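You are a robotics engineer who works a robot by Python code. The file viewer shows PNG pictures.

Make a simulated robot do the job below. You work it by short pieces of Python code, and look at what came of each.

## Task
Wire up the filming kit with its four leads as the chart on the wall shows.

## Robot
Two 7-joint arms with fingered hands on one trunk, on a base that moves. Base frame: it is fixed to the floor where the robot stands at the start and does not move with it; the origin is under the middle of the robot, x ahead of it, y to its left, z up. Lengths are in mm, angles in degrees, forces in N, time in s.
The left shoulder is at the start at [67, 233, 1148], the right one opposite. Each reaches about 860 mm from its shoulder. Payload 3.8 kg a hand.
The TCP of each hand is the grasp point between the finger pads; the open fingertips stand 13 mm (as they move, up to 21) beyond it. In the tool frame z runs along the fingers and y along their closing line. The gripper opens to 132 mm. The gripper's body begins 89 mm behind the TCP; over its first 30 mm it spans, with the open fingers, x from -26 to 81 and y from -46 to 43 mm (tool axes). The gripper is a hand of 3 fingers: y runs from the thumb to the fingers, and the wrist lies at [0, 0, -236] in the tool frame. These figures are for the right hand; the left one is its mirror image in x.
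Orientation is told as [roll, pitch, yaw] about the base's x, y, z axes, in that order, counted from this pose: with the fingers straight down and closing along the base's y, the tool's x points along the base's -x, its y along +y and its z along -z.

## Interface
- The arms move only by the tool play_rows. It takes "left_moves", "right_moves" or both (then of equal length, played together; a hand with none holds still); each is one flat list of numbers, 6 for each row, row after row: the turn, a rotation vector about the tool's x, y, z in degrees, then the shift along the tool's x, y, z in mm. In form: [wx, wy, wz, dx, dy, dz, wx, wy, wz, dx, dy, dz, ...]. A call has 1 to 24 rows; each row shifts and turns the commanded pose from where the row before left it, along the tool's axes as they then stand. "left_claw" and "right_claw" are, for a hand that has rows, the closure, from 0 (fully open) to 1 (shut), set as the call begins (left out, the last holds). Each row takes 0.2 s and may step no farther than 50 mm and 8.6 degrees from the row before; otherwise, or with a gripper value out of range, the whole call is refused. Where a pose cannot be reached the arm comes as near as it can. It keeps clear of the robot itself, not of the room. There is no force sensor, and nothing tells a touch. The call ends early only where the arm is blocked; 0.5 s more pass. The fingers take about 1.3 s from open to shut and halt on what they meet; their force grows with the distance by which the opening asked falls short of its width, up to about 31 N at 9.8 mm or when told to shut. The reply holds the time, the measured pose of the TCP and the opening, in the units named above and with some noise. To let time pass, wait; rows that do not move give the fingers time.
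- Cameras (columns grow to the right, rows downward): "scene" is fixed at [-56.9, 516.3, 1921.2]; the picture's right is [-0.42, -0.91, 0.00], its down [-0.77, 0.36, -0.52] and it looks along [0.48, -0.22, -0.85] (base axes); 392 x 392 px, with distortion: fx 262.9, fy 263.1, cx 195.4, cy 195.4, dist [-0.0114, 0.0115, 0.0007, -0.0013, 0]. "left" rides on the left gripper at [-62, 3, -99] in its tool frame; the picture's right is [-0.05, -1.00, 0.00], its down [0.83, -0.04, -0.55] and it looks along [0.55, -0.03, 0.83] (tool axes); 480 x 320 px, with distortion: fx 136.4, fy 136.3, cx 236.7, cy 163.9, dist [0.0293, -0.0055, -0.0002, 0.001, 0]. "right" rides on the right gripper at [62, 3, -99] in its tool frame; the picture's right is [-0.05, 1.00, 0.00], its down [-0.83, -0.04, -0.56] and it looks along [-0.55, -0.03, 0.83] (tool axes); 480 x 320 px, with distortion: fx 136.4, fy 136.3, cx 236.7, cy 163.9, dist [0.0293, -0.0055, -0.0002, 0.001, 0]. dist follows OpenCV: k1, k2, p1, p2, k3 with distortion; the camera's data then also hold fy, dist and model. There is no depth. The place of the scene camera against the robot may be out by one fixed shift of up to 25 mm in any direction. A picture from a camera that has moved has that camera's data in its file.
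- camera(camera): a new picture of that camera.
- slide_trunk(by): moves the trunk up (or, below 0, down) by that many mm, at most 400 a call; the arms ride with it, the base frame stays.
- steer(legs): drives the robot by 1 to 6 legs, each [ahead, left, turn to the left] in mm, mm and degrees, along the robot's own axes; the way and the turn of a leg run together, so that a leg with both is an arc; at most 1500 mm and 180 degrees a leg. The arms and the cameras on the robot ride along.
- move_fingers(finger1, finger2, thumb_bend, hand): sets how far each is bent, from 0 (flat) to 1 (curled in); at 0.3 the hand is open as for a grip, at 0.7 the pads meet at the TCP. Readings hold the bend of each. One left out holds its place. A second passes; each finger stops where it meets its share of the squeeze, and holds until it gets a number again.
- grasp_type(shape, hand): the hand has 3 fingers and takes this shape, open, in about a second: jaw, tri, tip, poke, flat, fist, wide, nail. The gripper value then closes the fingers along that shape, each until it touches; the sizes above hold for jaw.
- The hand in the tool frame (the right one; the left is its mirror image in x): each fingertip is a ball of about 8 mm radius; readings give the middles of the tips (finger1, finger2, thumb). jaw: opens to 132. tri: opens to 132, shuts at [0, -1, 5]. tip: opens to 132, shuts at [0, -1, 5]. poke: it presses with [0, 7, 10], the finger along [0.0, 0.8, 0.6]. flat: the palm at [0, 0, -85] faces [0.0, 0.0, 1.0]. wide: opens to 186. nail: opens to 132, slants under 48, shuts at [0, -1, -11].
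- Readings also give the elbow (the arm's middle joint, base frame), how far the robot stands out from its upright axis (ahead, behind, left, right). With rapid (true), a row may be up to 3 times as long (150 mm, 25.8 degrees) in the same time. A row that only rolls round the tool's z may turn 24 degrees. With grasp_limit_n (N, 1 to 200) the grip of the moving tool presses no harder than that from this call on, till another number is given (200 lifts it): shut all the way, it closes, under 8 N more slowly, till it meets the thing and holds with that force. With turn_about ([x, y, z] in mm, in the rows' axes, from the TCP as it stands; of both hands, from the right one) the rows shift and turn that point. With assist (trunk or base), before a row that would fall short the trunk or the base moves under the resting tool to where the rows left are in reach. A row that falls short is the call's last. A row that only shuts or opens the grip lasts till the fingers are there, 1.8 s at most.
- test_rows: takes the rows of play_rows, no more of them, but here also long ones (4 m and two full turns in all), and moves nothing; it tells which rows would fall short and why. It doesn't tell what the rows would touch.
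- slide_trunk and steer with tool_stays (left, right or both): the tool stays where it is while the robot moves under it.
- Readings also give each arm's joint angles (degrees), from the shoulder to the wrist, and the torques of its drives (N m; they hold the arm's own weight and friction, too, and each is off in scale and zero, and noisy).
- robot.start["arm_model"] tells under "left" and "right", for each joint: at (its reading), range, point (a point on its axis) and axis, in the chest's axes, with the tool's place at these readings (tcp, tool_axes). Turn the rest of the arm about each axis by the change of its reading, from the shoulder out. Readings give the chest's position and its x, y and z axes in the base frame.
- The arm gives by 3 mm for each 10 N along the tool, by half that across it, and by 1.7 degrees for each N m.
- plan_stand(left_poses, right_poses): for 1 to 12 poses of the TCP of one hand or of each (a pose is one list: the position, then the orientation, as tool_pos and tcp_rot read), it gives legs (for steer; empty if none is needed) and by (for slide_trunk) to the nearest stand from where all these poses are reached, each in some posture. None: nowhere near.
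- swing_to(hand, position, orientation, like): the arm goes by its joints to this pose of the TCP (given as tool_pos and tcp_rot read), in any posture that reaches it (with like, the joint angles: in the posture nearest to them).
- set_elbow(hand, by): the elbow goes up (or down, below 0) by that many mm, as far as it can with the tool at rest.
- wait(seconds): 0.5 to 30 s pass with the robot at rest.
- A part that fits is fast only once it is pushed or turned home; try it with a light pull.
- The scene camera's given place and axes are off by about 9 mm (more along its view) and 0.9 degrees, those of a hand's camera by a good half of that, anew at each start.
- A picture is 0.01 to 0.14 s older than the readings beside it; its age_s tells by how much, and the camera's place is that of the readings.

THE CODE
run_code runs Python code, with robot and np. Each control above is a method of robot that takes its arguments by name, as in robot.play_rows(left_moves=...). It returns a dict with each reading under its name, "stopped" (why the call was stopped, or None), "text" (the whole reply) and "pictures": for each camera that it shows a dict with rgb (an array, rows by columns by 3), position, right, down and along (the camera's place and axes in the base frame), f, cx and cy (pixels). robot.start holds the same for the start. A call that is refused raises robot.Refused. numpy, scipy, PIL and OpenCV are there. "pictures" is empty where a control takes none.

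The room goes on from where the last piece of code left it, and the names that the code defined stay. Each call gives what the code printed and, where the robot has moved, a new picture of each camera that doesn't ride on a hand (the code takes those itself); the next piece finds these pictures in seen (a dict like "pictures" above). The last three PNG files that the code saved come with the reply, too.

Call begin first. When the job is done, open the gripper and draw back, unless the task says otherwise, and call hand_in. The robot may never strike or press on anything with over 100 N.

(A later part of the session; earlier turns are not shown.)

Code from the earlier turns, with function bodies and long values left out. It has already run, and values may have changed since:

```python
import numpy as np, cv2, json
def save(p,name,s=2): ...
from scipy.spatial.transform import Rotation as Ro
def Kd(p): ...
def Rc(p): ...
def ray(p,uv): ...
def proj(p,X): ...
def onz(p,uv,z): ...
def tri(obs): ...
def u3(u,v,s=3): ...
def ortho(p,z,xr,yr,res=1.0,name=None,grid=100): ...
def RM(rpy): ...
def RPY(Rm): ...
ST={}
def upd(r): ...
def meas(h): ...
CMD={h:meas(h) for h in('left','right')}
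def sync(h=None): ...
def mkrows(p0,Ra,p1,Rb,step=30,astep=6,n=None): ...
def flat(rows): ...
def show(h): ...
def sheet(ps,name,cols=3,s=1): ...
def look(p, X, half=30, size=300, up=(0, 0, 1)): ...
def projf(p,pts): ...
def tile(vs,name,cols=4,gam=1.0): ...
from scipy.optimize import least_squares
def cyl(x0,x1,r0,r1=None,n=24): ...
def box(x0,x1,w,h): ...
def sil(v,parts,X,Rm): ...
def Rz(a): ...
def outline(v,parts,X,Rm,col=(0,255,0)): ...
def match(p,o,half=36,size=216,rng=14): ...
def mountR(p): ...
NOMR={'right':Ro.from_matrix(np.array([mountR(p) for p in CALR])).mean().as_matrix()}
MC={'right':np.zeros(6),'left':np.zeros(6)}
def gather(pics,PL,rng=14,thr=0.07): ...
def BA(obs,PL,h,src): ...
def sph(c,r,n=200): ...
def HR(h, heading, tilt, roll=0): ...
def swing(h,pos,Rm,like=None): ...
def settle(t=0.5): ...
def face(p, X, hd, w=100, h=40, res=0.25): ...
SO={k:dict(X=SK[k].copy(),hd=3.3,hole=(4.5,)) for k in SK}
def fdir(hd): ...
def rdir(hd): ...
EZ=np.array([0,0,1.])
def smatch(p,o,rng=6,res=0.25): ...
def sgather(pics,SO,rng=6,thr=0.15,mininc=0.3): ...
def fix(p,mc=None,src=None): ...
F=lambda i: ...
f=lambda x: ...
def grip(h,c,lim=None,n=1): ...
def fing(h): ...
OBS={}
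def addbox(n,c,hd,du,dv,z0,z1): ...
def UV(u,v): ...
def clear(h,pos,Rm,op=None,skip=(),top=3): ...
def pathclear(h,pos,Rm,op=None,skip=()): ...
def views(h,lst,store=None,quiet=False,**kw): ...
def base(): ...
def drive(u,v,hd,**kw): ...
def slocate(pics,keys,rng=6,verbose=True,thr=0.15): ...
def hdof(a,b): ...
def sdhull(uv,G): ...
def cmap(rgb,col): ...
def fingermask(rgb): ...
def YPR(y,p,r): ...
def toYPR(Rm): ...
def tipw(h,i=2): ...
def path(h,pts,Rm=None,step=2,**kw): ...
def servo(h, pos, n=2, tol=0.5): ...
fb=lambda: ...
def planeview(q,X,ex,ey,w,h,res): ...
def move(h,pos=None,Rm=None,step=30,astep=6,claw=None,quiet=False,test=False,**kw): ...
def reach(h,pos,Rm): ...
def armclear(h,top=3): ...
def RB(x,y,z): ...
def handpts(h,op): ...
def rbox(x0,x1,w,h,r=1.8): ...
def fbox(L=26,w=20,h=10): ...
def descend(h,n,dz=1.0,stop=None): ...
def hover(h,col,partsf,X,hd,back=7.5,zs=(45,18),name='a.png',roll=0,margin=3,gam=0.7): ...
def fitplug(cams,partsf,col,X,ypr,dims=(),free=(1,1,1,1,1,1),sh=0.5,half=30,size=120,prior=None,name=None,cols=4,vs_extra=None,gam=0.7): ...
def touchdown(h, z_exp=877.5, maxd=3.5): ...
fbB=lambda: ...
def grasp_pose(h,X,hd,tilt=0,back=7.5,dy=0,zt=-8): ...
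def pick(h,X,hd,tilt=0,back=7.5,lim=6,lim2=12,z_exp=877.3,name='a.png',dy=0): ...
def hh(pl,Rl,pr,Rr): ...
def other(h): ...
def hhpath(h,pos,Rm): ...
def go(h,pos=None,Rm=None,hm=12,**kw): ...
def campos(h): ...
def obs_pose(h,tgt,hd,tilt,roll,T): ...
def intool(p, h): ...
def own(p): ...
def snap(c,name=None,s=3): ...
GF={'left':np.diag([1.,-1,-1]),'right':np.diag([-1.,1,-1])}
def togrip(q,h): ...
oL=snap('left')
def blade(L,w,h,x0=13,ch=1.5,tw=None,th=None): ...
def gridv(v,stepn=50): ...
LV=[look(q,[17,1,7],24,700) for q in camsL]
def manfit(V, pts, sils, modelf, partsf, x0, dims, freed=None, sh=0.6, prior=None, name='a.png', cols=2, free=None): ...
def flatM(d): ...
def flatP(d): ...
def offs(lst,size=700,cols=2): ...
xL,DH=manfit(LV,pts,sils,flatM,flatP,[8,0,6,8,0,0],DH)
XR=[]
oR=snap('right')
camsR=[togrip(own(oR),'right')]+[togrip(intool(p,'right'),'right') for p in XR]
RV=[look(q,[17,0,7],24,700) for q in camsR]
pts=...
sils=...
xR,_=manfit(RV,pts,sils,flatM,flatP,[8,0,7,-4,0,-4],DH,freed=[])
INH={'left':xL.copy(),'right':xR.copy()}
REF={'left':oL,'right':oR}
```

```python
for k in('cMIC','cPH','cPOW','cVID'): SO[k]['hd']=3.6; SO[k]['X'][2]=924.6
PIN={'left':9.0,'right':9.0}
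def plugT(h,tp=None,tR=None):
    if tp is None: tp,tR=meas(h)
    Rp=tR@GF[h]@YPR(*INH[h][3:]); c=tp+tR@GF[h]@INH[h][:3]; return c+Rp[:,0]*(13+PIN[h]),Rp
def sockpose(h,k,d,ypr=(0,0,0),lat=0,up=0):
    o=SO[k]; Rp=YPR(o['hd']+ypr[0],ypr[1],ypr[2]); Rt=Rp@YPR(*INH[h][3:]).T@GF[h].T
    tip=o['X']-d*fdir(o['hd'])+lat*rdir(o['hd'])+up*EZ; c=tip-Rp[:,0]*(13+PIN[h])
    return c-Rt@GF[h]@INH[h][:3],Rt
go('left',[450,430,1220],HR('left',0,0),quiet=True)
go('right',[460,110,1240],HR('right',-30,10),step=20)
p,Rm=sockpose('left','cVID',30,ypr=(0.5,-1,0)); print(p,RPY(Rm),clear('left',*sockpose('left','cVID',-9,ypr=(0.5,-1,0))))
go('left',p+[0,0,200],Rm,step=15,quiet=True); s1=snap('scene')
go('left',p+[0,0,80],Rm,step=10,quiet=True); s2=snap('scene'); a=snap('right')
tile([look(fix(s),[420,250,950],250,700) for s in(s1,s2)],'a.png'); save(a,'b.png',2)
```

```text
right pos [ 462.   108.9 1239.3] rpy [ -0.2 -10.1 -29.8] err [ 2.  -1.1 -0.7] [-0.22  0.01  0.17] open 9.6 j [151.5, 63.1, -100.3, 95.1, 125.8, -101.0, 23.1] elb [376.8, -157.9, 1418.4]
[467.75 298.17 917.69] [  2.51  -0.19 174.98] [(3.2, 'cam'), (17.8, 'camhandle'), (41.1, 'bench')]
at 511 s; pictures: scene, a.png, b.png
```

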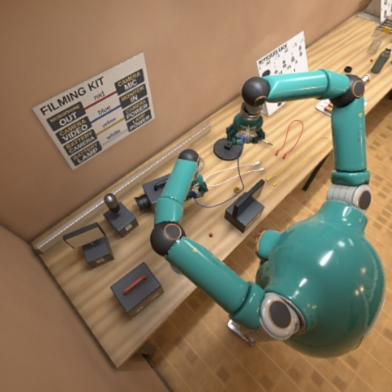

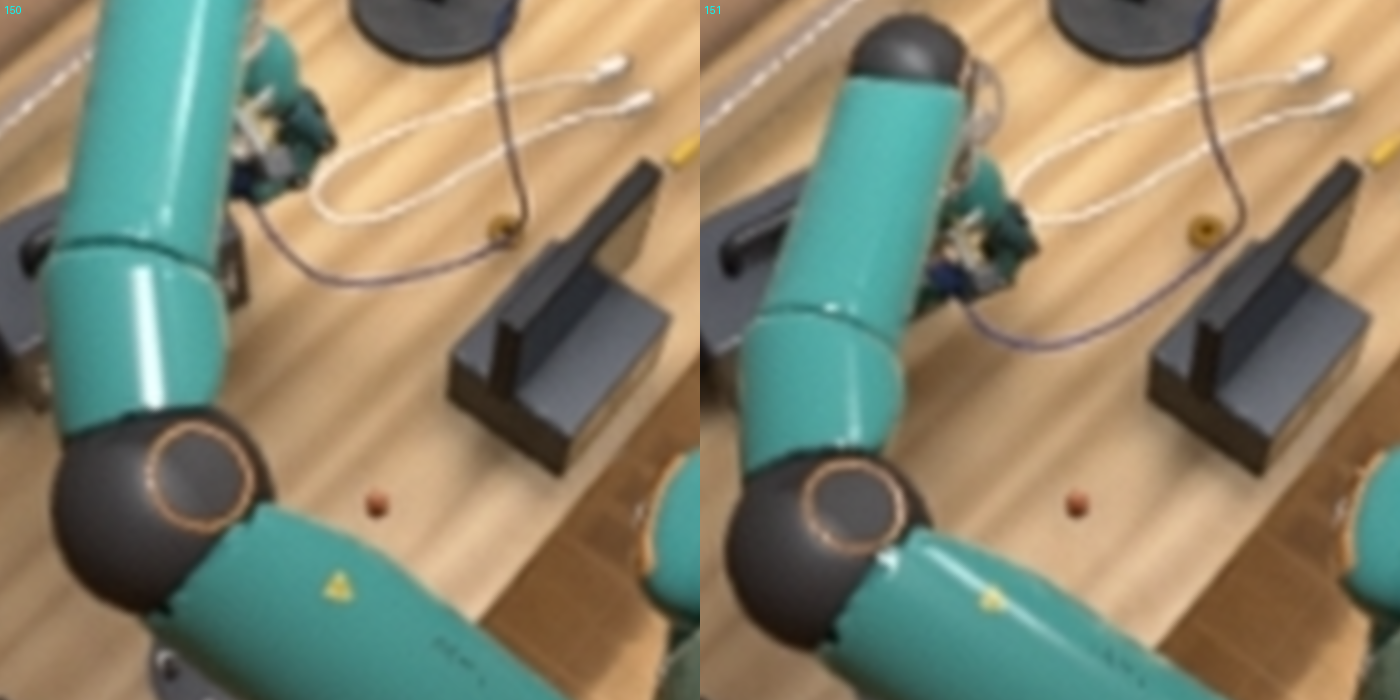

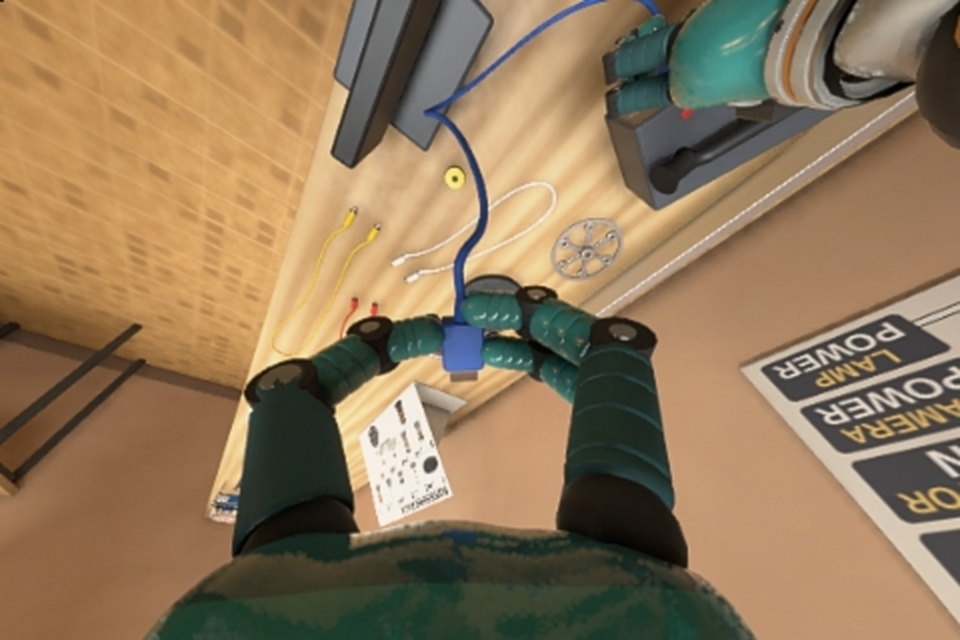

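```python
def overlay(p,h,k,dX=np.zeros(3),half=40,size=700,parts=None,inh=None):
    q=fix(p); o=SO[k]; X=o['X']+dX; v=look(q,X-8*fdir(o['hd']),half,size); im=np.ascontiguousarray(v['rgb']).copy()
    im=(255*(im/255.)**0.7).astype(np.uint8)
    def poly(pts,col): cv2.polylines(im,[(projf(v,pts)*16).round().astype(np.int32)],True,col,1,cv2.LINE_AA,4)
    rect=lambda w,hh_:[X+a*w/2*rdir(o['hd'])+b*hh_/2*EZ for a,b in((1,1),(1,-1),(-1,-1),(-1,1))]
    poly(rect(28,24.8),(255,0,255))
    if len(o['hole'])==2: poly(rect(*o['hole']),(255,0,255))
    else: poly([X+o['hole'][0]/2*(np.cos(t)*rdir(o['hd'])+np.sin(t)*EZ) for t in np.linspace(0,6.283,24)],(255,0,255))
    v['rgb']=im
    if parts is not None:
        tp,tR=toolfrom(q,h); x=INH[h] if inh is None else inh
        v=outline(v,parts,tp+tR@GF[h]@x[:3],tR@GF[h]@YPR(*x[3:]))
    return v
def toolfrom(q,h):
    # the tool pose that goes with the (fixed) camera q
    Rm=NOMR[h]@Ro.from_rotvec(np.radians(MC[h][3:6])).as_matrix(); tR=Rc(q)@Rm.T
    return q['position']-tR@campos(h),tR
def devshift(p,keys,rng=5,thr=0.2):
    q=fix(p); ob=[]
    for k in keys:
        m=smatch(q,SO[k],rng)
        if m: print('  ',k,round(m[1],3),round(m[2],2),np.array(m[3]))
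        if m and m[1]<thr and m[2]<0.02: ob.append((k,m[0]))
    if len(ob)<2: return None
    s=least_squares(lambda d: np.r_[np.concatenate([projf(q,SO[k]['X']+d)[0]-uv for k,uv in ob])/0.15,d/2],np.zeros(3)); print('   shift',s.x,'res',s.fun[:-3]*0.15); return s.x
go('left',p,Rm,step=8); settle(); a=snap('left'); dX=devshift(a,['cMIC','cPH','cPOW','cVID'])
tile([overlay(a,'left','cVID',parts=flatP(DH))],'a.png'); save(a,'b.png',2); tile([face(fix(a),(SO['cPH']['X']+SO['cPOW']['X'])/2,3.6,110,55,0.2)],'c.png')
```

```text
left pos [469.  296.7 916.9] rpy [  2.5  -0.1 175. ] err [ 1.25 -1.47 -0.79] [ 0.   -0.09  0.02] open 10.5 j [111.2, 33.9, -94.0, 80.1, 106.4, -72.9, -54.9] elb [234.6, 473.8, 1222.9]
   cMIC 0.025 0.0 [0.61 0.65]
   cPH 0.859 0.77 [3.01 1.73]
   cPOW 0.019 0.03 [0.8 0.4]
   cVID 0.036 0.0 [ 0.97 -0.04]
   shift [-0.45 -0.94  0.73] res [-0.01 -0.28  0.02  0.31]
at 514 s; pictures: scene, a.png, b.png, c.png
```

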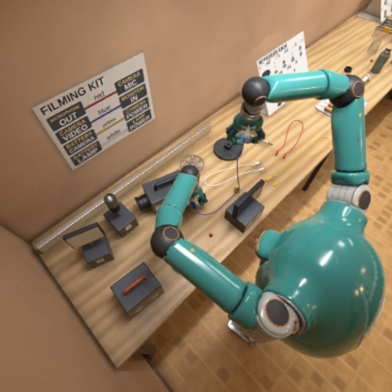

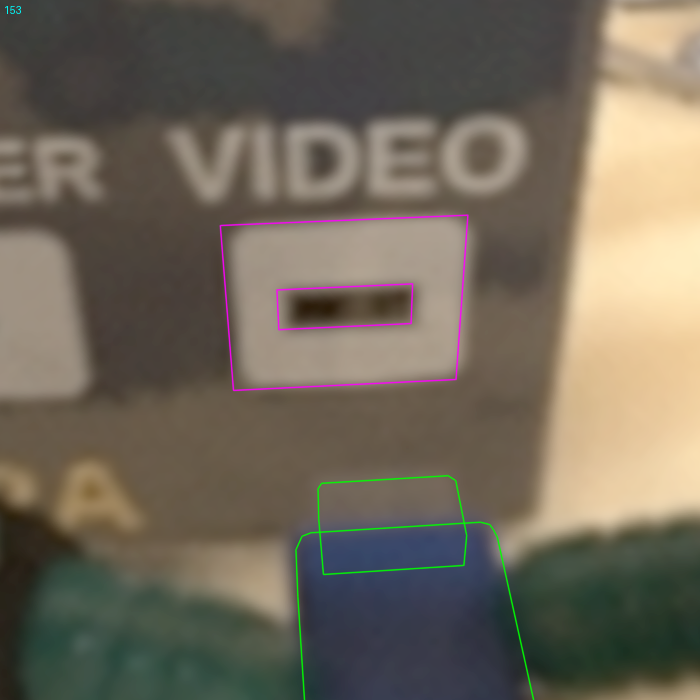

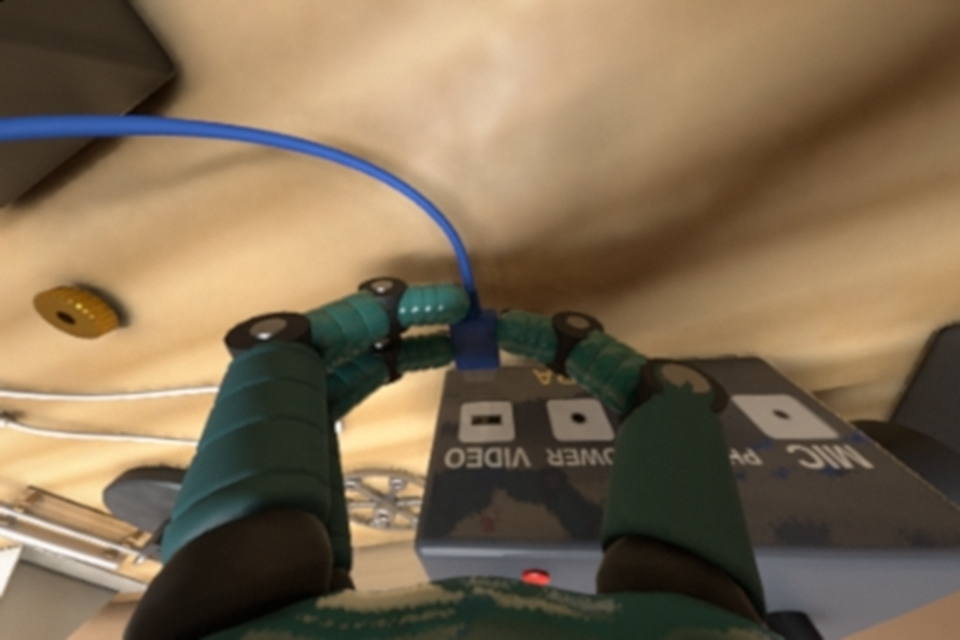

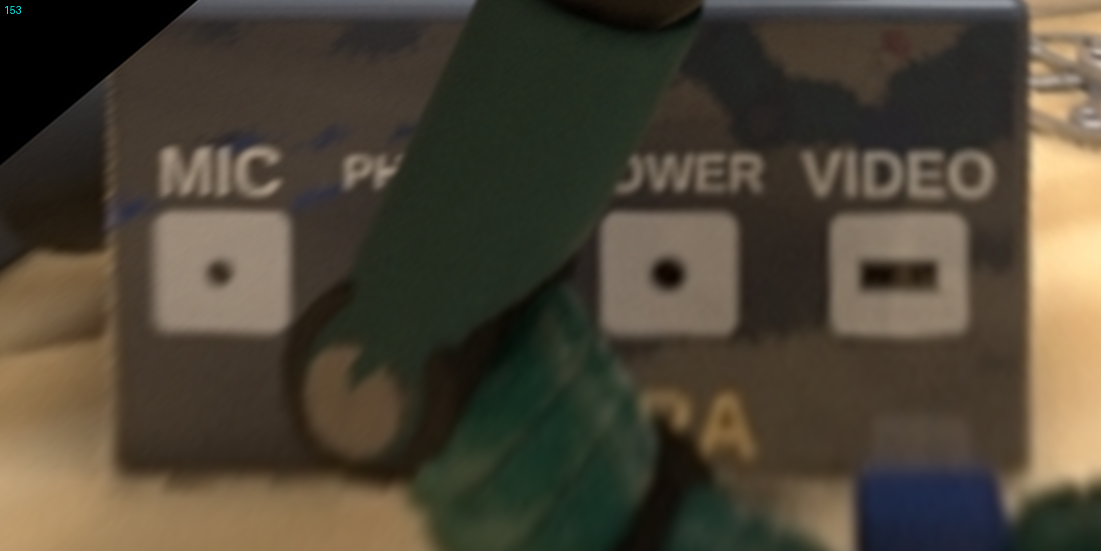

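```python
def gripview(p,half=26,size=700,c=(13,0,7)): return look(togrip(own(p),p['cam']),c,half,size)
def gripcmp(ps,parts,name='a.png',inh=None,cols=2,gam=0.6,**kw):
    out=[]
    for p in ps:
        x=INH[p['cam']] if inh is None else inh; v=gripview(p,**kw); v['rgb']=(255*(v['rgb']/255.)**gam).astype(np.uint8)
        out.append(outline(v,parts,x[:3],YPR(*x[3:])))
    tile(out,name,cols)
fing('left'); gripcmp([REF['left'],a],flatP(DH))
```

```text
left nail open 10.5 bend [0.73, 0.71, 0.56] tips [[-11.3, 11.1, -11.6], [12.2, 14.8, -10.6], [-0.2, -15.8, -12.2]]
at 514 s; pictures: a.png
```

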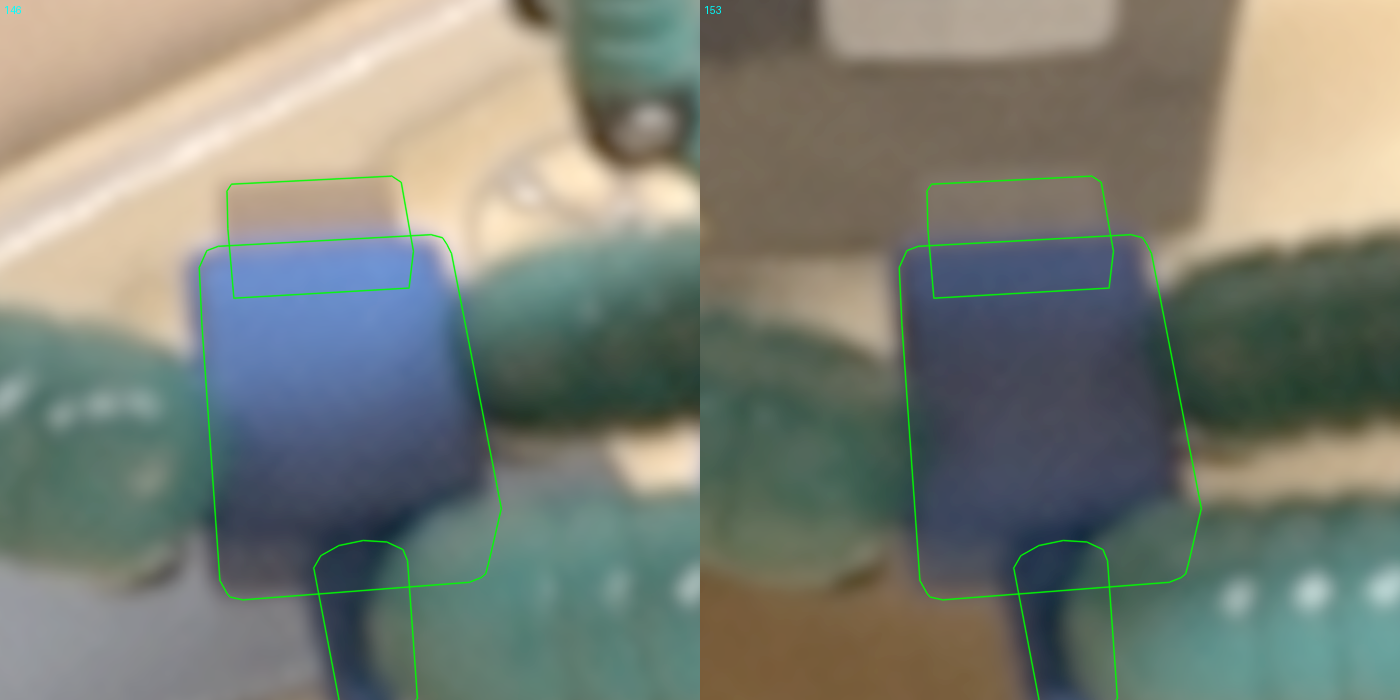

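```python
INH['left'][1]=1.05; INH['left'][3]=8.6
def smatch(p,o,rng=6,res=0.25,hide=None):
    w,h=18,14.5
    v=face(p,o['X'],o['hd'],w+rng,h+rng,res)
    g=cv2.cvtColor(v['rgb'],cv2.COLOR_RGB2GRAY).astype(np.float32)
    A,B=np.meshgrid(np.arange(-w,w+1e-6,res),np.arange(-h,h+1e-6,res))
    t=((abs(A)<=14)&(abs(B)<=12.4)).astype(np.float32)
    if len(o['hole'])==1: t[np.hypot(A,B)<o['hole'][0]/2]=0.2
    else: t[(abs(A)<o['hole'][0]/2)&(abs(B)<o['hole'][1]/2)]=0.2
    t=cv2.GaussianBlur(t,(0,0),3); k=int(round(rng/res))
    bad=cv2.dilate(fingermask(v['rgb']).astype(np.uint8),np.ones((13,13),np.uint8))[k:k+t.shape[0],k:k+t.shape[1]]>0
    if hide is not None:
        pts=o['X']+A.reshape(-1,1)*rdir(o['hd'])-B.reshape(-1,1)*EZ; uv=projf(p,pts)
        for W in hide: bad|=(sdhull(projf(p,W),uv)<2.5).reshape(A.shape)
    m=(~bad).astype(np.float32)
    if m.mean()<0.25: return None
    sc=-cv2.matchTemplate(g,t,cv2.TM_CCOEFF_NORMED,mask=m); sc[~np.isfinite(sc)]=1
    j,i=np.unravel_index(np.argmin(sc),sc.shape)
    if min(i,j)<1 or max(i,j)>=2*k: return None
    dx=0.5*(sc[j,i-1]-sc[j,i+1])/(sc[j,i-1]-2*sc[j,i]+sc[j,i+1]+1e-9); dy=0.5*(sc[j-1,i]-sc[j+1,i])/(sc[j-1,i]-2*sc[j,i]+sc[j+1,i]+1e-9)
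    a,b=(i+dx-k)*res,(j+dy-k)*res
    return projf(p,o['X']+a*rdir(o['hd'])-b*EZ)[0],1+float(sc[j,i]),float(bad.mean()),(a,-b)
PARTS={'left':flatP(DH),'right':flatP(DH)}
def relerr(p,h,k,keys,rng=4,verbose=False,pri=(1.0,2,1.0)):
    q=fix(p); tp,tR=toolfrom(q,h); Rp=tR@GF[h]@YPR(*INH[h][3:]); c=tp+tR@GF[h]@INH[h][:3]
    hide=[c+W@Rp.T for W in PARTS[h]]; ob=[]; o=SO[k]; Fm=np.array([fdir(o['hd']),rdir(o['hd']),EZ])
    for kk in keys:
        m=smatch(q,SO[kk],rng,hide=hide)
        if verbose and m: print('  ',kk,round(m[1],3),round(m[2],2),np.array(m[3]))
        if m and m[1]<0.15 and (m[2]<0.12 or kk==k): ob.append((kk,m[0]))
    if not ob: dX=np.zeros(3); print('no plate')
    else:
        dX=least_squares(lambda d: np.r_[np.concatenate([(projf(q,SO[kk]['X']+d)[0]-uv)/(0.12 if kk==k else 0.3) for kk,uv in ob]),(Fm@d)/np.array(pri)],np.zeros(3)).x
    tip=c+Rp[:,0]*(13+PIN[h]); e=Fm@(tip-o['X']-dX); ang=toYPR(Rz(o['hd']).T@Rp)
    print('pic',p['id'],'tip fwd/right/up',e,'ang',ang,'dX(f,r,u)',Fm@dX,[kk for kk,_ in ob]); return e,dX,ang
def step(h,k,df=0,dr=0,du=0,stp=2,Rm=None):
    hd=SO[k]['hd']; return move(h,CMD[h][0]+df*fdir(hd)+dr*rdir(hd)+du*EZ,Rm,step=stp,quiet=True)
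def align(h,k,keys,d,n=4,tol=0.35,up=0,lat=0,**kw):
    for i in range(n):
        settle(); p=snap(h); e,dX,ang=relerr(p,h,k,keys,**kw)
        if abs(e[1]-lat)<tol and abs(e[2]-up)<tol and abs(e[0]+d)<1.2: break
        if i<n-1: step(h,k,-d-e[0],lat-e[1],up-e[2])
    return p,e,dX
CK=['cMIC','cPH','cPOW','cVID']
e,dX,ang=relerr(a,'left','cVID',CK,verbose=True)
step('left','cVID',-15-e[0],-e[1],-e[2],stp=4)
a,e,dX=align('left','cVID',CK,15,n=2,verbose=True); v1=overlay(a,'left','cVID',dX,parts=PARTS['left'],half=30)
a,e,dX=align('left','cVID',CK,5,n=5,verbose=True); tile([v1,overlay(a,'left','cVID',dX,parts=PARTS['left'],half=30)],'a.png'); show('left')
```

```text
cMIC 0.034 0.0 [0.63 0.66]
   cPOW 0.034 0.1 [0.76 0.43]
   cVID 0.057 0.0 [ 0.97 -0.02]
pic 153 tip fwd/right/up [-28.33   0.64  -1.35] ang [ 0.06 -1.11 -0.  ] dX(f,r,u) [-0.59  0.9   0.6 ] ['cMIC', 'cPOW', 'cVID']
   cMIC 0.033 0.0 [-0.56  0.66]
   cPOW 0.048 0.31 [0.06 0.36]
   cVID 0.058 0.08 [0.63 0.02]
pic 154 tip fwd/right/up [-14.72  -0.95   0.21] ang [ 0.06 -1.11  0.01] dX(f,r,u) [-1.14  0.48  1.16] ['cMIC', 'cVID']
   cMIC 0.034 0.0 [-0.32  0.52]
   cPH 0.759 0.55 [-1.62 -0.04]
   cPOW 0.047 0.32 [-0.29  0.22]
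   cVID 0.059 0.07 [ 0.06 -0.08]
pic 155 tip fwd/right/up [-15.14  -0.11   0.21] ang [ 0.06 -1.11 -0.01] dX(f,r,u) [-0.55 -0.    0.52] ['cMIC', 'cVID']
   cMIC 0.034 0.0 [-0.4   0.49]
   cPH 0.754 0.56 [-1.65 -0.07]
   cPOW 0.048 0.32 [-0.31  0.2 ]
   cVID 0.058 0.07 [ 0.07 -0.09]
pic 156 tip fwd/right/up [-15.15  -0.07   0.17] ang [ 0.06 -1.11 -0.01] dX(f,r,u) [-0.61 -0.01  0.56] ['cMIC', 'cVID']
   cMIC 0.043 0.0 [0.15 1.1 ]
   cPH 0.485 0.24 [-1.38  0.8 ]
   cPOW 0.248 0.61 [0.56 1.2 ]
   cVID 0.061 0.31 [0.29 0.43]
pic 157 tip fwd/right/up [-5.39  0.32  0.67] ang [ 0.06 -1.11  0.01] dX(f,r,u) [-0.38  0.24  0.92] ['cMIC', 'cVID']
   cMIC 0.042 0.0 [0.35 0.08]
   cPH 0.444 0.23 [-0.96 -0.  ]
   cPOW 0.219 0.62 [0.95 0.38]
   cVID 0.073 0.28 [ 0.8  -0.53]
pic 158 tip fwd/right/up [-4.62  0.92 -0.41] ang [ 0.07 -1.1  -0.  ] dX(f,r,u) [-0.57  0.73  0.14] ['cMIC', 'cVID']
   cMIC 0.039 0.0 [-0.56 -0.3 ]
   cPH 0.488 0.29 [-2.18 -0.26]
   cPOW 0.236 0.55 [ 0.64 -0.11]
   cVID 0.073 0.27 [ 0.56 -0.96]
pic 159 tip fwd/right/up [-4.93 -0.99  0.1 ] ang [ 0.06 -1.12  0.01] dX(f,r,u) [-1.05  0.42  0.2 ] ['cMIC', 'cVID']
   cMIC 0.045 0.0 [0.76 0.38]
   cPH 0.481 0.25 [-1.11  0.17]
   cPOW 0.214 0.58 [0.93 0.65]
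   cVID 0.077 0.28 [ 0.65 -0.34]
pic 160 tip fwd/right/up [-5.25 -0.02 -0.03] ang [ 0.07 -1.11 -0.  ] dX(f,r,u) [-0.25  0.62  0.03] ['cMIC', 'cVID']
left pos [492.5 298.6 917.1] rpy [  2.5  -0.1 175. ] err [ 1.64 -0.88 -1.2 ] [ 0.   -0.09  0.02] open 10.5 j [111.2, 30.5, -94.2, 72.2, 108.0, -74.1, -59.4] elb [241.1, 459.4, 1220.5]
at 523 s; pictures: scene, a.png
```

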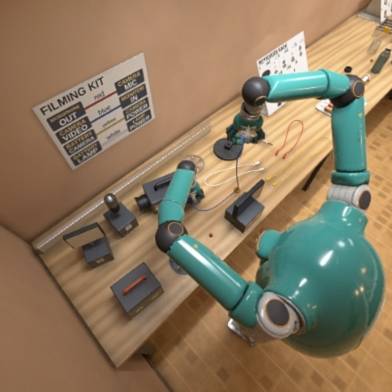

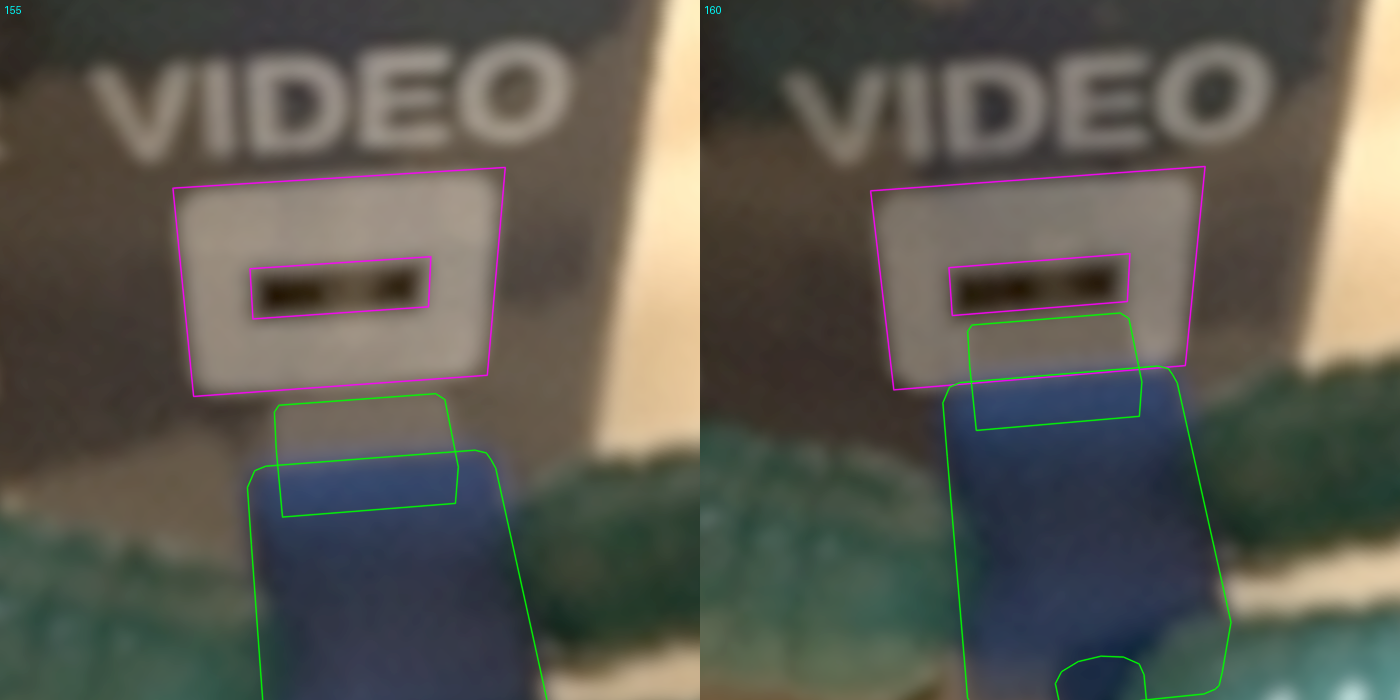

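```python
def push(h,k,keys,steps,corr=0.0,name='a.png',half=26,size=400,cols=4):
    vs=[]
    for s_ in steps:
        step(h,k,s_); p=snap(h); e,dX,ang=relerr(p,h,k,keys); hd=SO[k]['hd']
        print('    cmd-meas fwd %.1f'%((CMD[h][0]-meas(h)[0])@fdir(hd)),'tq',ST[h+'_joint torques'],'open',ST[h+'_opening'])
        vs.append(overlay(p,h,k,dX,parts=PARTS[h],half=half,size=size))
    tile(vs,name,cols); return p
a=push('left','cVID',CK,[2,2,2,2])
```

```text
pic 161 tip fwd/right/up [-3.27  0.15 -0.13] ang [ 0.06 -1.12  0.01] dX(f,r,u) [-0.62 -0.4  -0.37] ['cMIC', 'cVID']
    cmd-meas fwd -1.1 tq [18.47, 4.14, 4.21, -2.23, 0.02, -0.08, 0.26] open 10.5
pic 162 tip fwd/right/up [-0.57  0.27  0.57] ang [ 0.15 -1.11  0.  ] dX(f,r,u) [-0.84  0.86  0.97] ['cMIC', 'cVID']
    cmd-meas fwd -1.4 tq [19.1, 3.97, 4.77, -2.13, 0.07, -0.07, 0.17] open 10.5
pic 163 tip fwd/right/up [ 0.64 -0.09 -0.37] ang [ 0.07 -1.02  0.  ] dX(f,r,u) [-0.46  0.61  0.7 ] ['cMIC', 'cVID']
    cmd-meas fwd -1.2 tq [18.83, 4.33, 4.69, -2.59, -0.11, 0.26, 0.2] open 10.5
pic 164 tip fwd/right/up [ 2.3  -0.05 -0.45] ang [ 0.15 -1.1  -0.  ] dX(f,r,u) [-0.72  0.44  0.42] ['cMIC', 'cVID']
    cmd-meas fwd -0.8 tq [19.41, 4.91, 4.9, -2.69, -0.37, 0.73, 0.3] open 10.5
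at 525 s; pictures: scene, a.png
```

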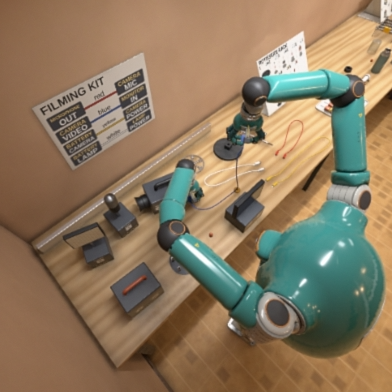

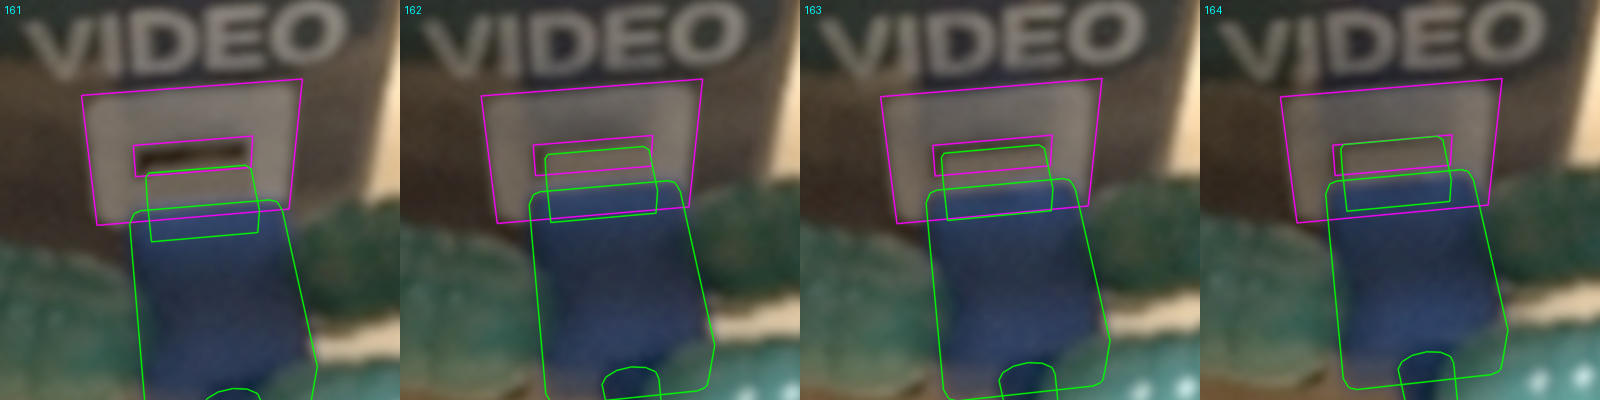

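```python
AM=robot.start['arm_model']
def jac(h):
    m=AM[h]; q=np.radians(np.array(ST[h+'_joint angles'])-np.array(m['at'])); Rk=np.eye(3); t=np.zeros(3); ax=[];pt=[]
    for i in range(7):
        a_=np.array(m['axis'][i]); p_=np.array(m['point'][i]); ax.append(Rk@a_); pt.append(Rk@p_+t)
        Ri=Ro.from_rotvec(a_/np.linalg.norm(a_)*q[i]).as_matrix(); t=t+Rk@(p_-Ri@p_); Rk=Rk@Ri
    tcp=Rk@np.array(m['tcp'])+t; A=np.array(ST['chest axes']).T
    return np.array([A@np.cross(a_,tcp-p_) for a_,p_ in zip(ax,pt)])/1000, A@tcp+np.array(ST['chest position'])
print(jac('left')[1],meas('left')[0])
TQ0={}
def tq(h,n=3):
    T=[np.array(ST[h+'_joint torques'])]
    for i in range(n-1): settle(); T.append(np.array(ST[h+'_joint torques']))
    return np.mean(T,0)
def force(h,hd,T=None):
    T=np.array(ST[h+'_joint torques']) if T is None else T
    J=jac(h)[0]; w=1/np.array([.5,.5,.4,.3,.08,.08,.1]); F_=np.linalg.lstsq(J*w[:,None],(T-TQ0[h])*w,rcond=None)[0]
    return np.array([fdir(hd)@F_,rdir(hd)@F_,F_[2]])
TQ0['left']=np.array([18.8,4.05,4.5,-2.18,0.04,-0.07,0.21]); print(force('left',3.6))
def push(h,k,keys,steps,fmax=12,name='a.png',half=26,size=400,cols=4):
    vs=[]
    for s_ in steps:
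        step(h,k,s_); p=snap(h); e,dX,ang=relerr(p,h,k,keys); hd=SO[k]['hd']; Fz=force(h,hd)
        print('    cmd-meas fwd %.1f'%((CMD[h][0]-meas(h)[0])@fdir(hd)),'F',Fz,'open',ST[h+'_opening'])
        vs.append(overlay(p,h,k,dX,parts=PARTS[h],half=half,size=size))
        if Fz[0]>fmax: break
    tile(vs,name,cols); return p
a=push('left','cVID',CK,[1.5]*4,fmax=9)
```

```text
[499.36 298.96 918.19] [499.7 298.6 917.8]
[ 3.7   0.56 -0.4 ]
pic 165 tip fwd/right/up [ 2.98 -0.39 -0.41] ang [ 0.06 -1.    0.03] dX(f,r,u) [ 0.14 -0.23  0.64] ['cMIC', 'cVID']
    cmd-meas fwd -0.8 F [4.63 0.47 1.1 ] open 10.1
pic 166 tip fwd/right/up [ 3.66 -0.34 -0.65] ang [ 0.15 -0.84  0.14] dX(f,r,u) [-0.6   0.14  0.42] ['cMIC', 'cVID']
    cmd-meas fwd 1.1 F [7.   0.97 1.09] open 10.0
pic 167 tip fwd/right/up [ 4.64  0.03 -0.62] ang [ 0.06 -0.93  0.13] dX(f,r,u) [-0.54  0.62  0.55] ['cMIC', 'cVID']
    cmd-meas fwd 0.8 F [ 8.02  1.77 -0.19] open 10.1
pic 168 tip fwd/right/up [ 5.83 -0.05 -0.3 ] ang [ 0.06 -0.92  0.12] dX(f,r,u) [-0.54  0.54  0.53] ['cMIC', 'cVID']
    cmd-meas fwd 2.3 F [ 9.22  1.26 -0.42] open 10.1
at 527 s; pictures: scene, a.png
```

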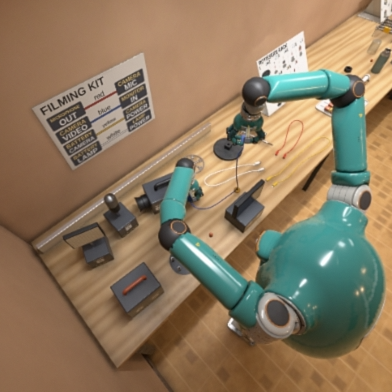

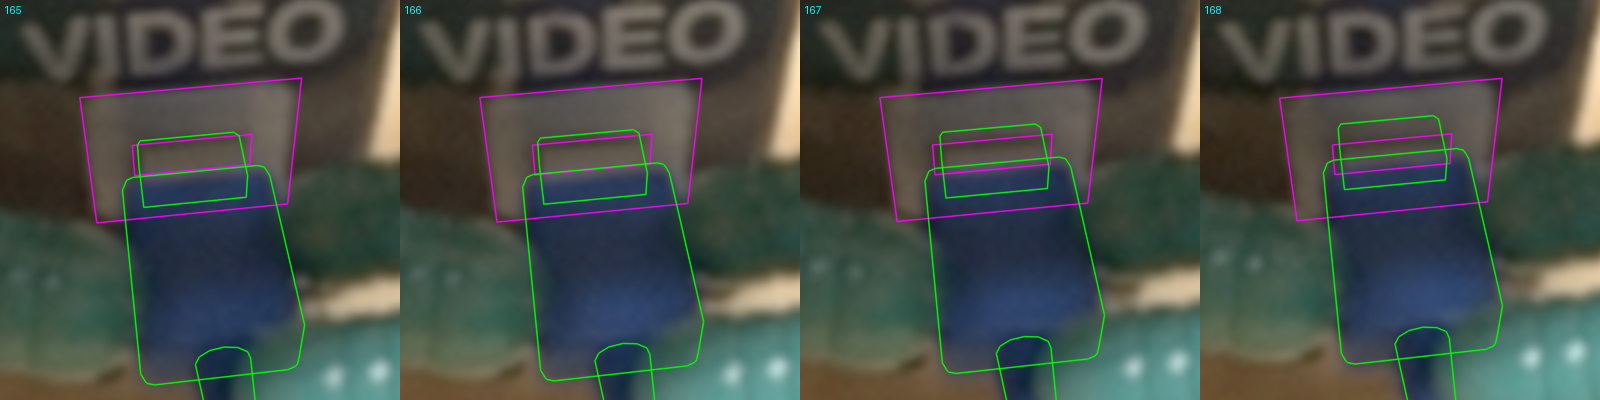

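```python
grip('left',1,lim=20); settle(); print(force('left',3.6)); fing('left')
a=push('left','cVID',CK,[1.5]*6,fmax=17,cols=3,size=500)
```

```text
[9.43 1.63 0.03]
left nail open 9.2 bend [0.74, 0.71, 0.56] tips [[-11.4, 10.9, -10.5], [13.2, 13.6, -9.1], [-0.2, -15.5, -10.5]]
pic 169 tip fwd/right/up [ 6.51 -0.53 -0.41] ang [ 0.05 -0.93  0.11] dX(f,r,u) [-0.47  0.57  0.63] ['cMIC', 'cVID']
    cmd-meas fwd 2.4 F [10.16  1.13 -1.04] open 9.1
pic 170 tip fwd/right/up [ 7.28 -0.56 -0.81] ang [ 0.05 -0.93  0.13] dX(f,r,u) [0.39 1.34 0.61] ['cMIC', 'cVID']
    cmd-meas fwd 2.4 F [10.33  0.85 -0.47] open 9.1
pic 171 tip fwd/right/up [11.19 -0.95 -0.46] ang [-0.03 -1.01  0.02] dX(f,r,u) [-0.35  1.87  0.48] ['cMIC', 'cPH']
    cmd-meas fwd 0.8 F [ 8.86  0.22 -1.04] open 9.1
pic 172 tip fwd/right/up [12.23 -1.   -0.56] ang [-0.13 -0.94  0.12] dX(f,r,u) [0.25 2.52 1.08] ['cMIC', 'cPH']
    cmd-meas fwd 0.7 F [ 8.31  0.08 -0.79] open 9.3
pic 173 tip fwd/right/up [13.08  0.5   0.7 ] ang [-0.13 -0.93  0.11] dX(f,r,u) [ 0.31  1.64 -0.3 ] ['cMIC']
    cmd-meas fwd 1.1 F [ 8.37  0.1  -1.25] open 9.3
pic 174 tip fwd/right/up [14.52  0.76  1.1 ] ang [-0.03 -0.94  0.12] dX(f,r,u) [-0.11  1.95 -0.74] ['cMIC']
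    cmd-meas fwd 2.3 F [ 9.12 -0.86 -0.95] open 9.2
at 531 s; pictures: scene, a.png
```

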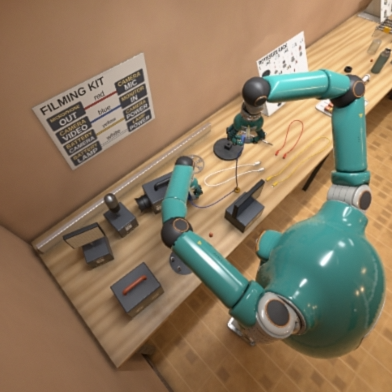

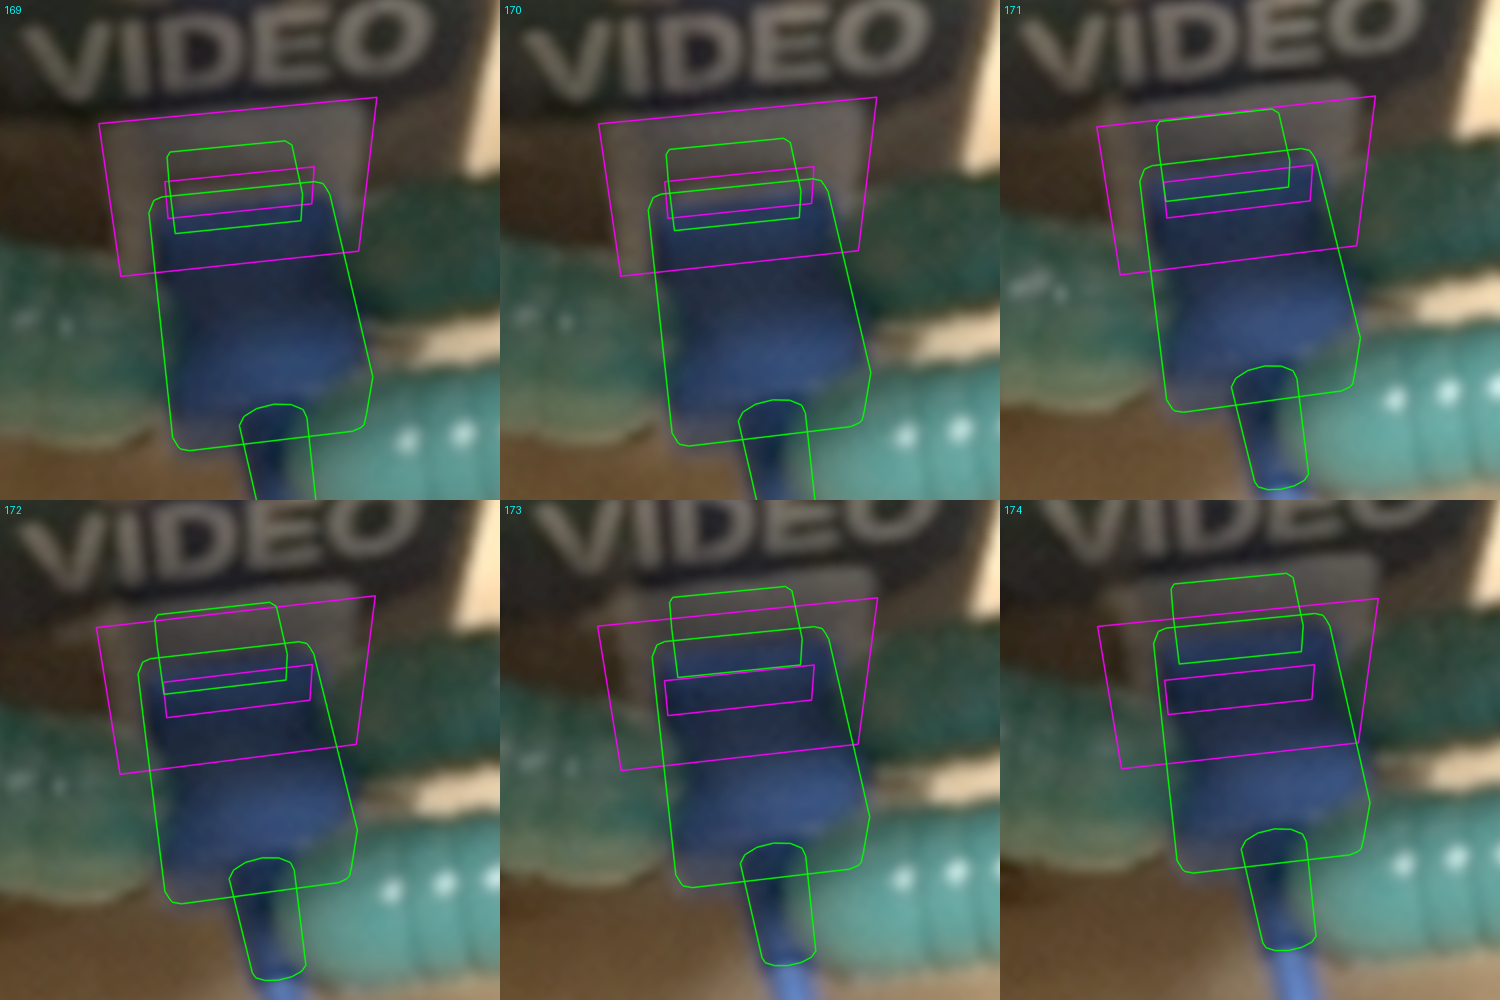

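```python
for i in range(6):
    step('left','cVID',-1.2); Fz=force('left',3.6); print(Fz)
    if Fz[0]<1.5: break
a=snap('left'); grip('left',0.78); settle(1); fing('left'); b=snap('left')
step('left','cVID',-6,0,6); go('left',CMD['left'][0]+[-8,0,30],margin=-20,step=6,quiet=True); settle(); c=snap('left')
tile([look(fix(p),SO['cVID']['X'],45,520) for p in(a,b,c)],'a.png',3,gam=0.6); tile([face(fix(c),(SO['cPH']['X']+SO['cPOW']['X'])/2,3.6,110,55,0.2)],'c.png')
```

```text
[ 5.96 -1.46 -0.48]
[ 2.31 -1.44  0.47]
[-0.05 -2.16  0.55]
left nail open 29.7 bend [0.66, 0.66, 0.5] tips [[-11.7, 21.8, -11.2], [12.4, 23.8, -10.6], [-0.6, -24.3, -12.1]]
at 538 s; pictures: scene, a.png, c.png
```

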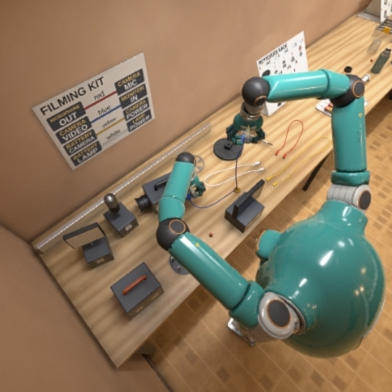

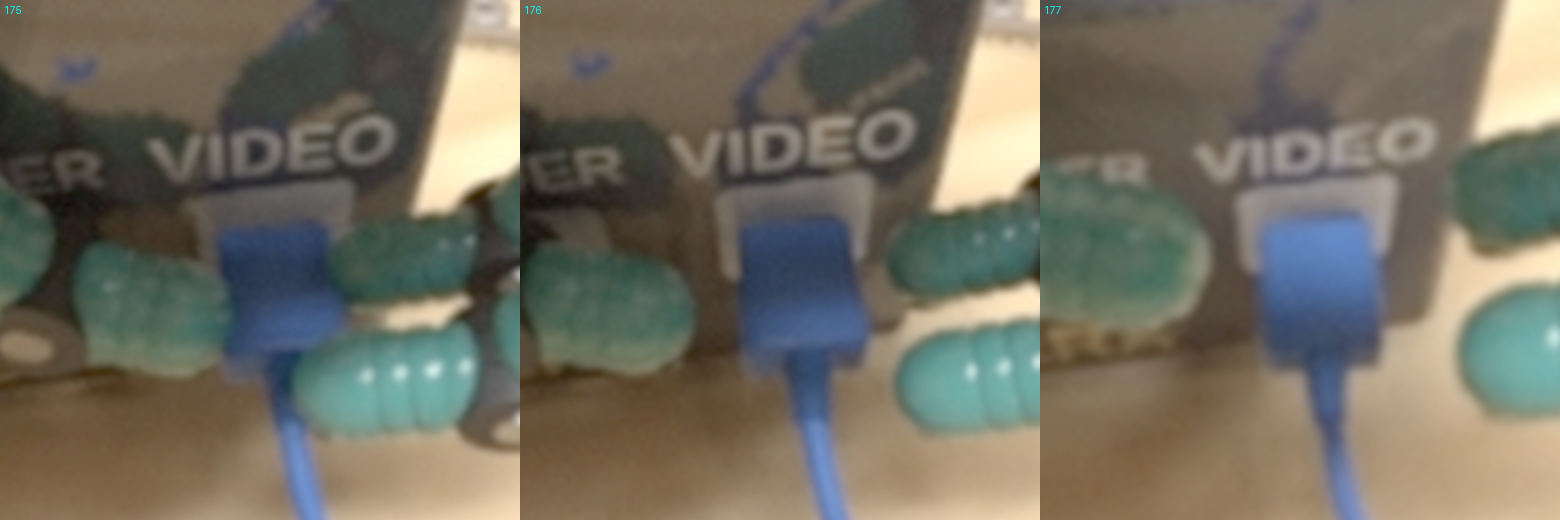

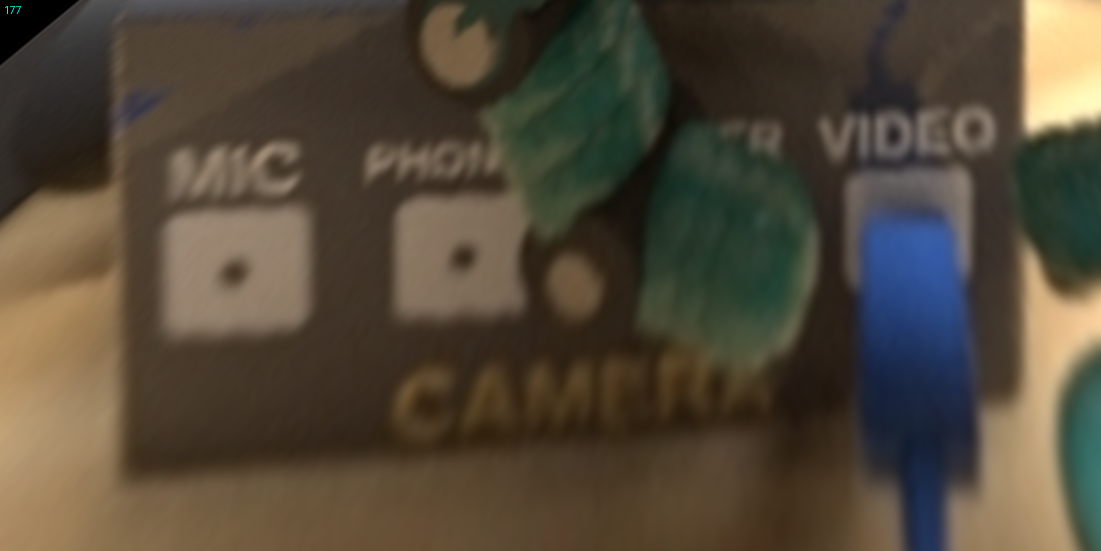

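```python
def devfit(pics,keys,rng=8,thr=0.15,hide=None):
    c0=np.mean([SO[k]['X'] for k in keys],0)
    for it in range(3):
        obs=[]
        for p in pics:
            q=fix(p)
            for k in keys:
                uv=projf(q,SO[k]['X'])[0]
                if not(10<uv[0]<470 and 10<uv[1]<300): continue
                m=smatch(q,SO[k],rng,hide=hide)
                if m and m[1]<thr and m[2]<0.15: obs.append((q,k,m[0]))
        c0=np.mean([SO[k]['X'] for k in keys],0)
        T=lambda x,X: c0+Rz(x[3])@(X-c0)+x[:3]
        s=least_squares(lambda x: np.r_[np.concatenate([projf(q,T(x,SO[k]['X']))[0]-uv for q,k,uv in obs])/0.3,x[2]/0.5,x[3]/(10 if len(keys)>1 else 1e-3)],np.zeros(4),loss='soft_l1')
        for k in keys: SO[k]['X']=T(s.x,SO[k]['X']); SO[k]['hd']+=s.x[3]
        rng=4
    print([(q['id'],k) for q,k,_ in obs],'rms px',np.sqrt(np.mean(s.fun[:-2]**2))*0.3,{k:SO[k]['X'] for k in keys},'hd',SO[keys[0]]['hd'])
SO0={k:dict(X=o['X'].copy(),hd=o['hd']) for k,o in SO.items()}
c0=SO['cMIC']['X'].copy()
for k in CK: SO[k]['X']=c0+Rz(3)@(SO[k]['X']-c0); SO[k]['hd']+=3
go('left',CMD['left'][0]+[-20,0,30],margin=0,quiet=True)
V=views('left',[([470,385,960],(5,15)),([470,375,930],(5,25))],quiet=True,margin=5)
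devfit(V+[c],CK)
OBS['cam']['c'][:2]=(SO['cPH']['X']+SO['cPOW']['X'])[:2]/2+3*rdir(6)[:2]+48*fdir(SO['cVID']['hd'])[:2]; OBS['cam']['R']=Rz(SO['cVID']['hd'])
go('left',[470,340,1080],HR('left',-20,0),quiet=True)
print(hhpath('left',[520,235,1075],HR('left',-84,0)))
go('left',[520,235,1075],HR('left',-84,0),quiet=True); settle(); g=snap('left')
tile([look(fix(g),SO['cVID']['X']-10*fdir(6),35,700,up=fdir(6))],'a.png',gam=0.6); print(fix(g)['position'])
```

```text
[(178, 'cPH'), (179, 'cPH'), (177, 'cMIC'), (177, 'cPH')] rms px 0.32934937202309167 {'cMIC': array([519.41, 434.16, 924.57]), 'cPH': array([523.71, 390.6 , 924.57]), 'cPOW': array([528.06, 345.  , 924.57]), 'cVID': array([532.84, 299.26, 924.57])} hd 5.697358554084085
28.806175404369455
[ 511.39  292.8  1174.49]
at 547 s; pictures: scene, a.png
```

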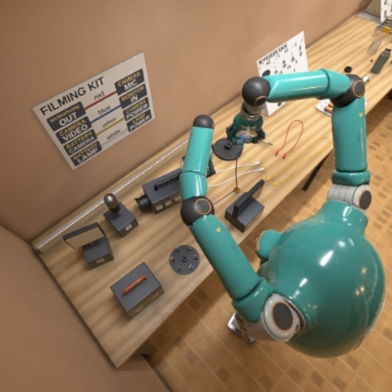

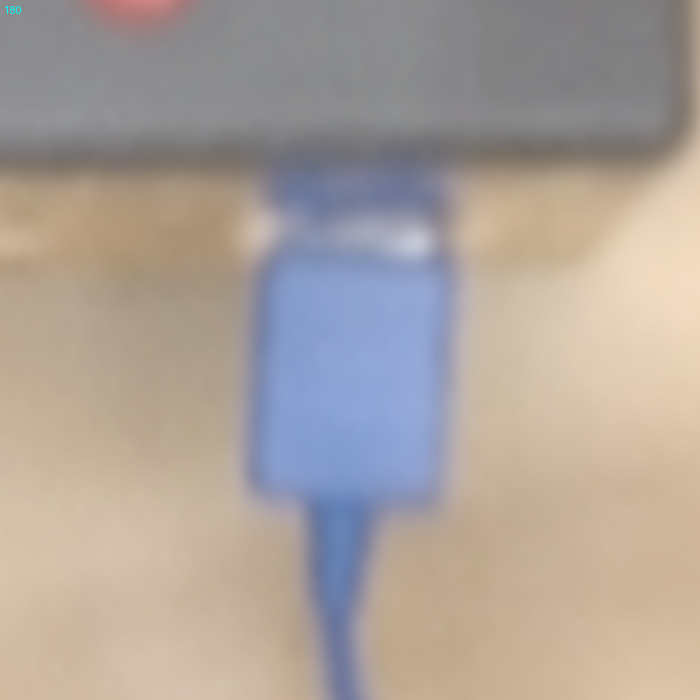

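```python
go('left',[430,400,1130],HR('left',-20,0),quiet=True); go('left',[380,500,1180],HR('left',0,15),quiet=True)
go('right',[420,170,1310],HR('right',-25,25),step=12,quiet=True); s1=snap('scene')
go('right',[385,220,1330],HR('right',-15,30),step=12); a=snap('left')
drive(-30,50,22,tool_stays='right'); s2=snap('scene'); b=snap('right')
tile([look(fix(s),[380,250,1000],280,700) for s in(s1,s2)],'a.png'); sheet([a,b],'b.png',2,1.6)
```

```text
right pos [ 385.8  220.4 1329.7] rpy [ -0.3 -30.2 -14.8] err [ 0.8  0.4 -0.3] [-0.3  -0.13  0.05] open 9.6 j [161.5, 38.3, -94.9, 79.3, 119.7, -108.7, 16.8] elb [300.6, -40.2, 1469.6]
drive None [-44.1  30.   21.9] uv [-31.18  43.27] out [544.0, 280.0, 517.0, 297.0]
at 559 s; pictures: scene, a.png, b.png
```

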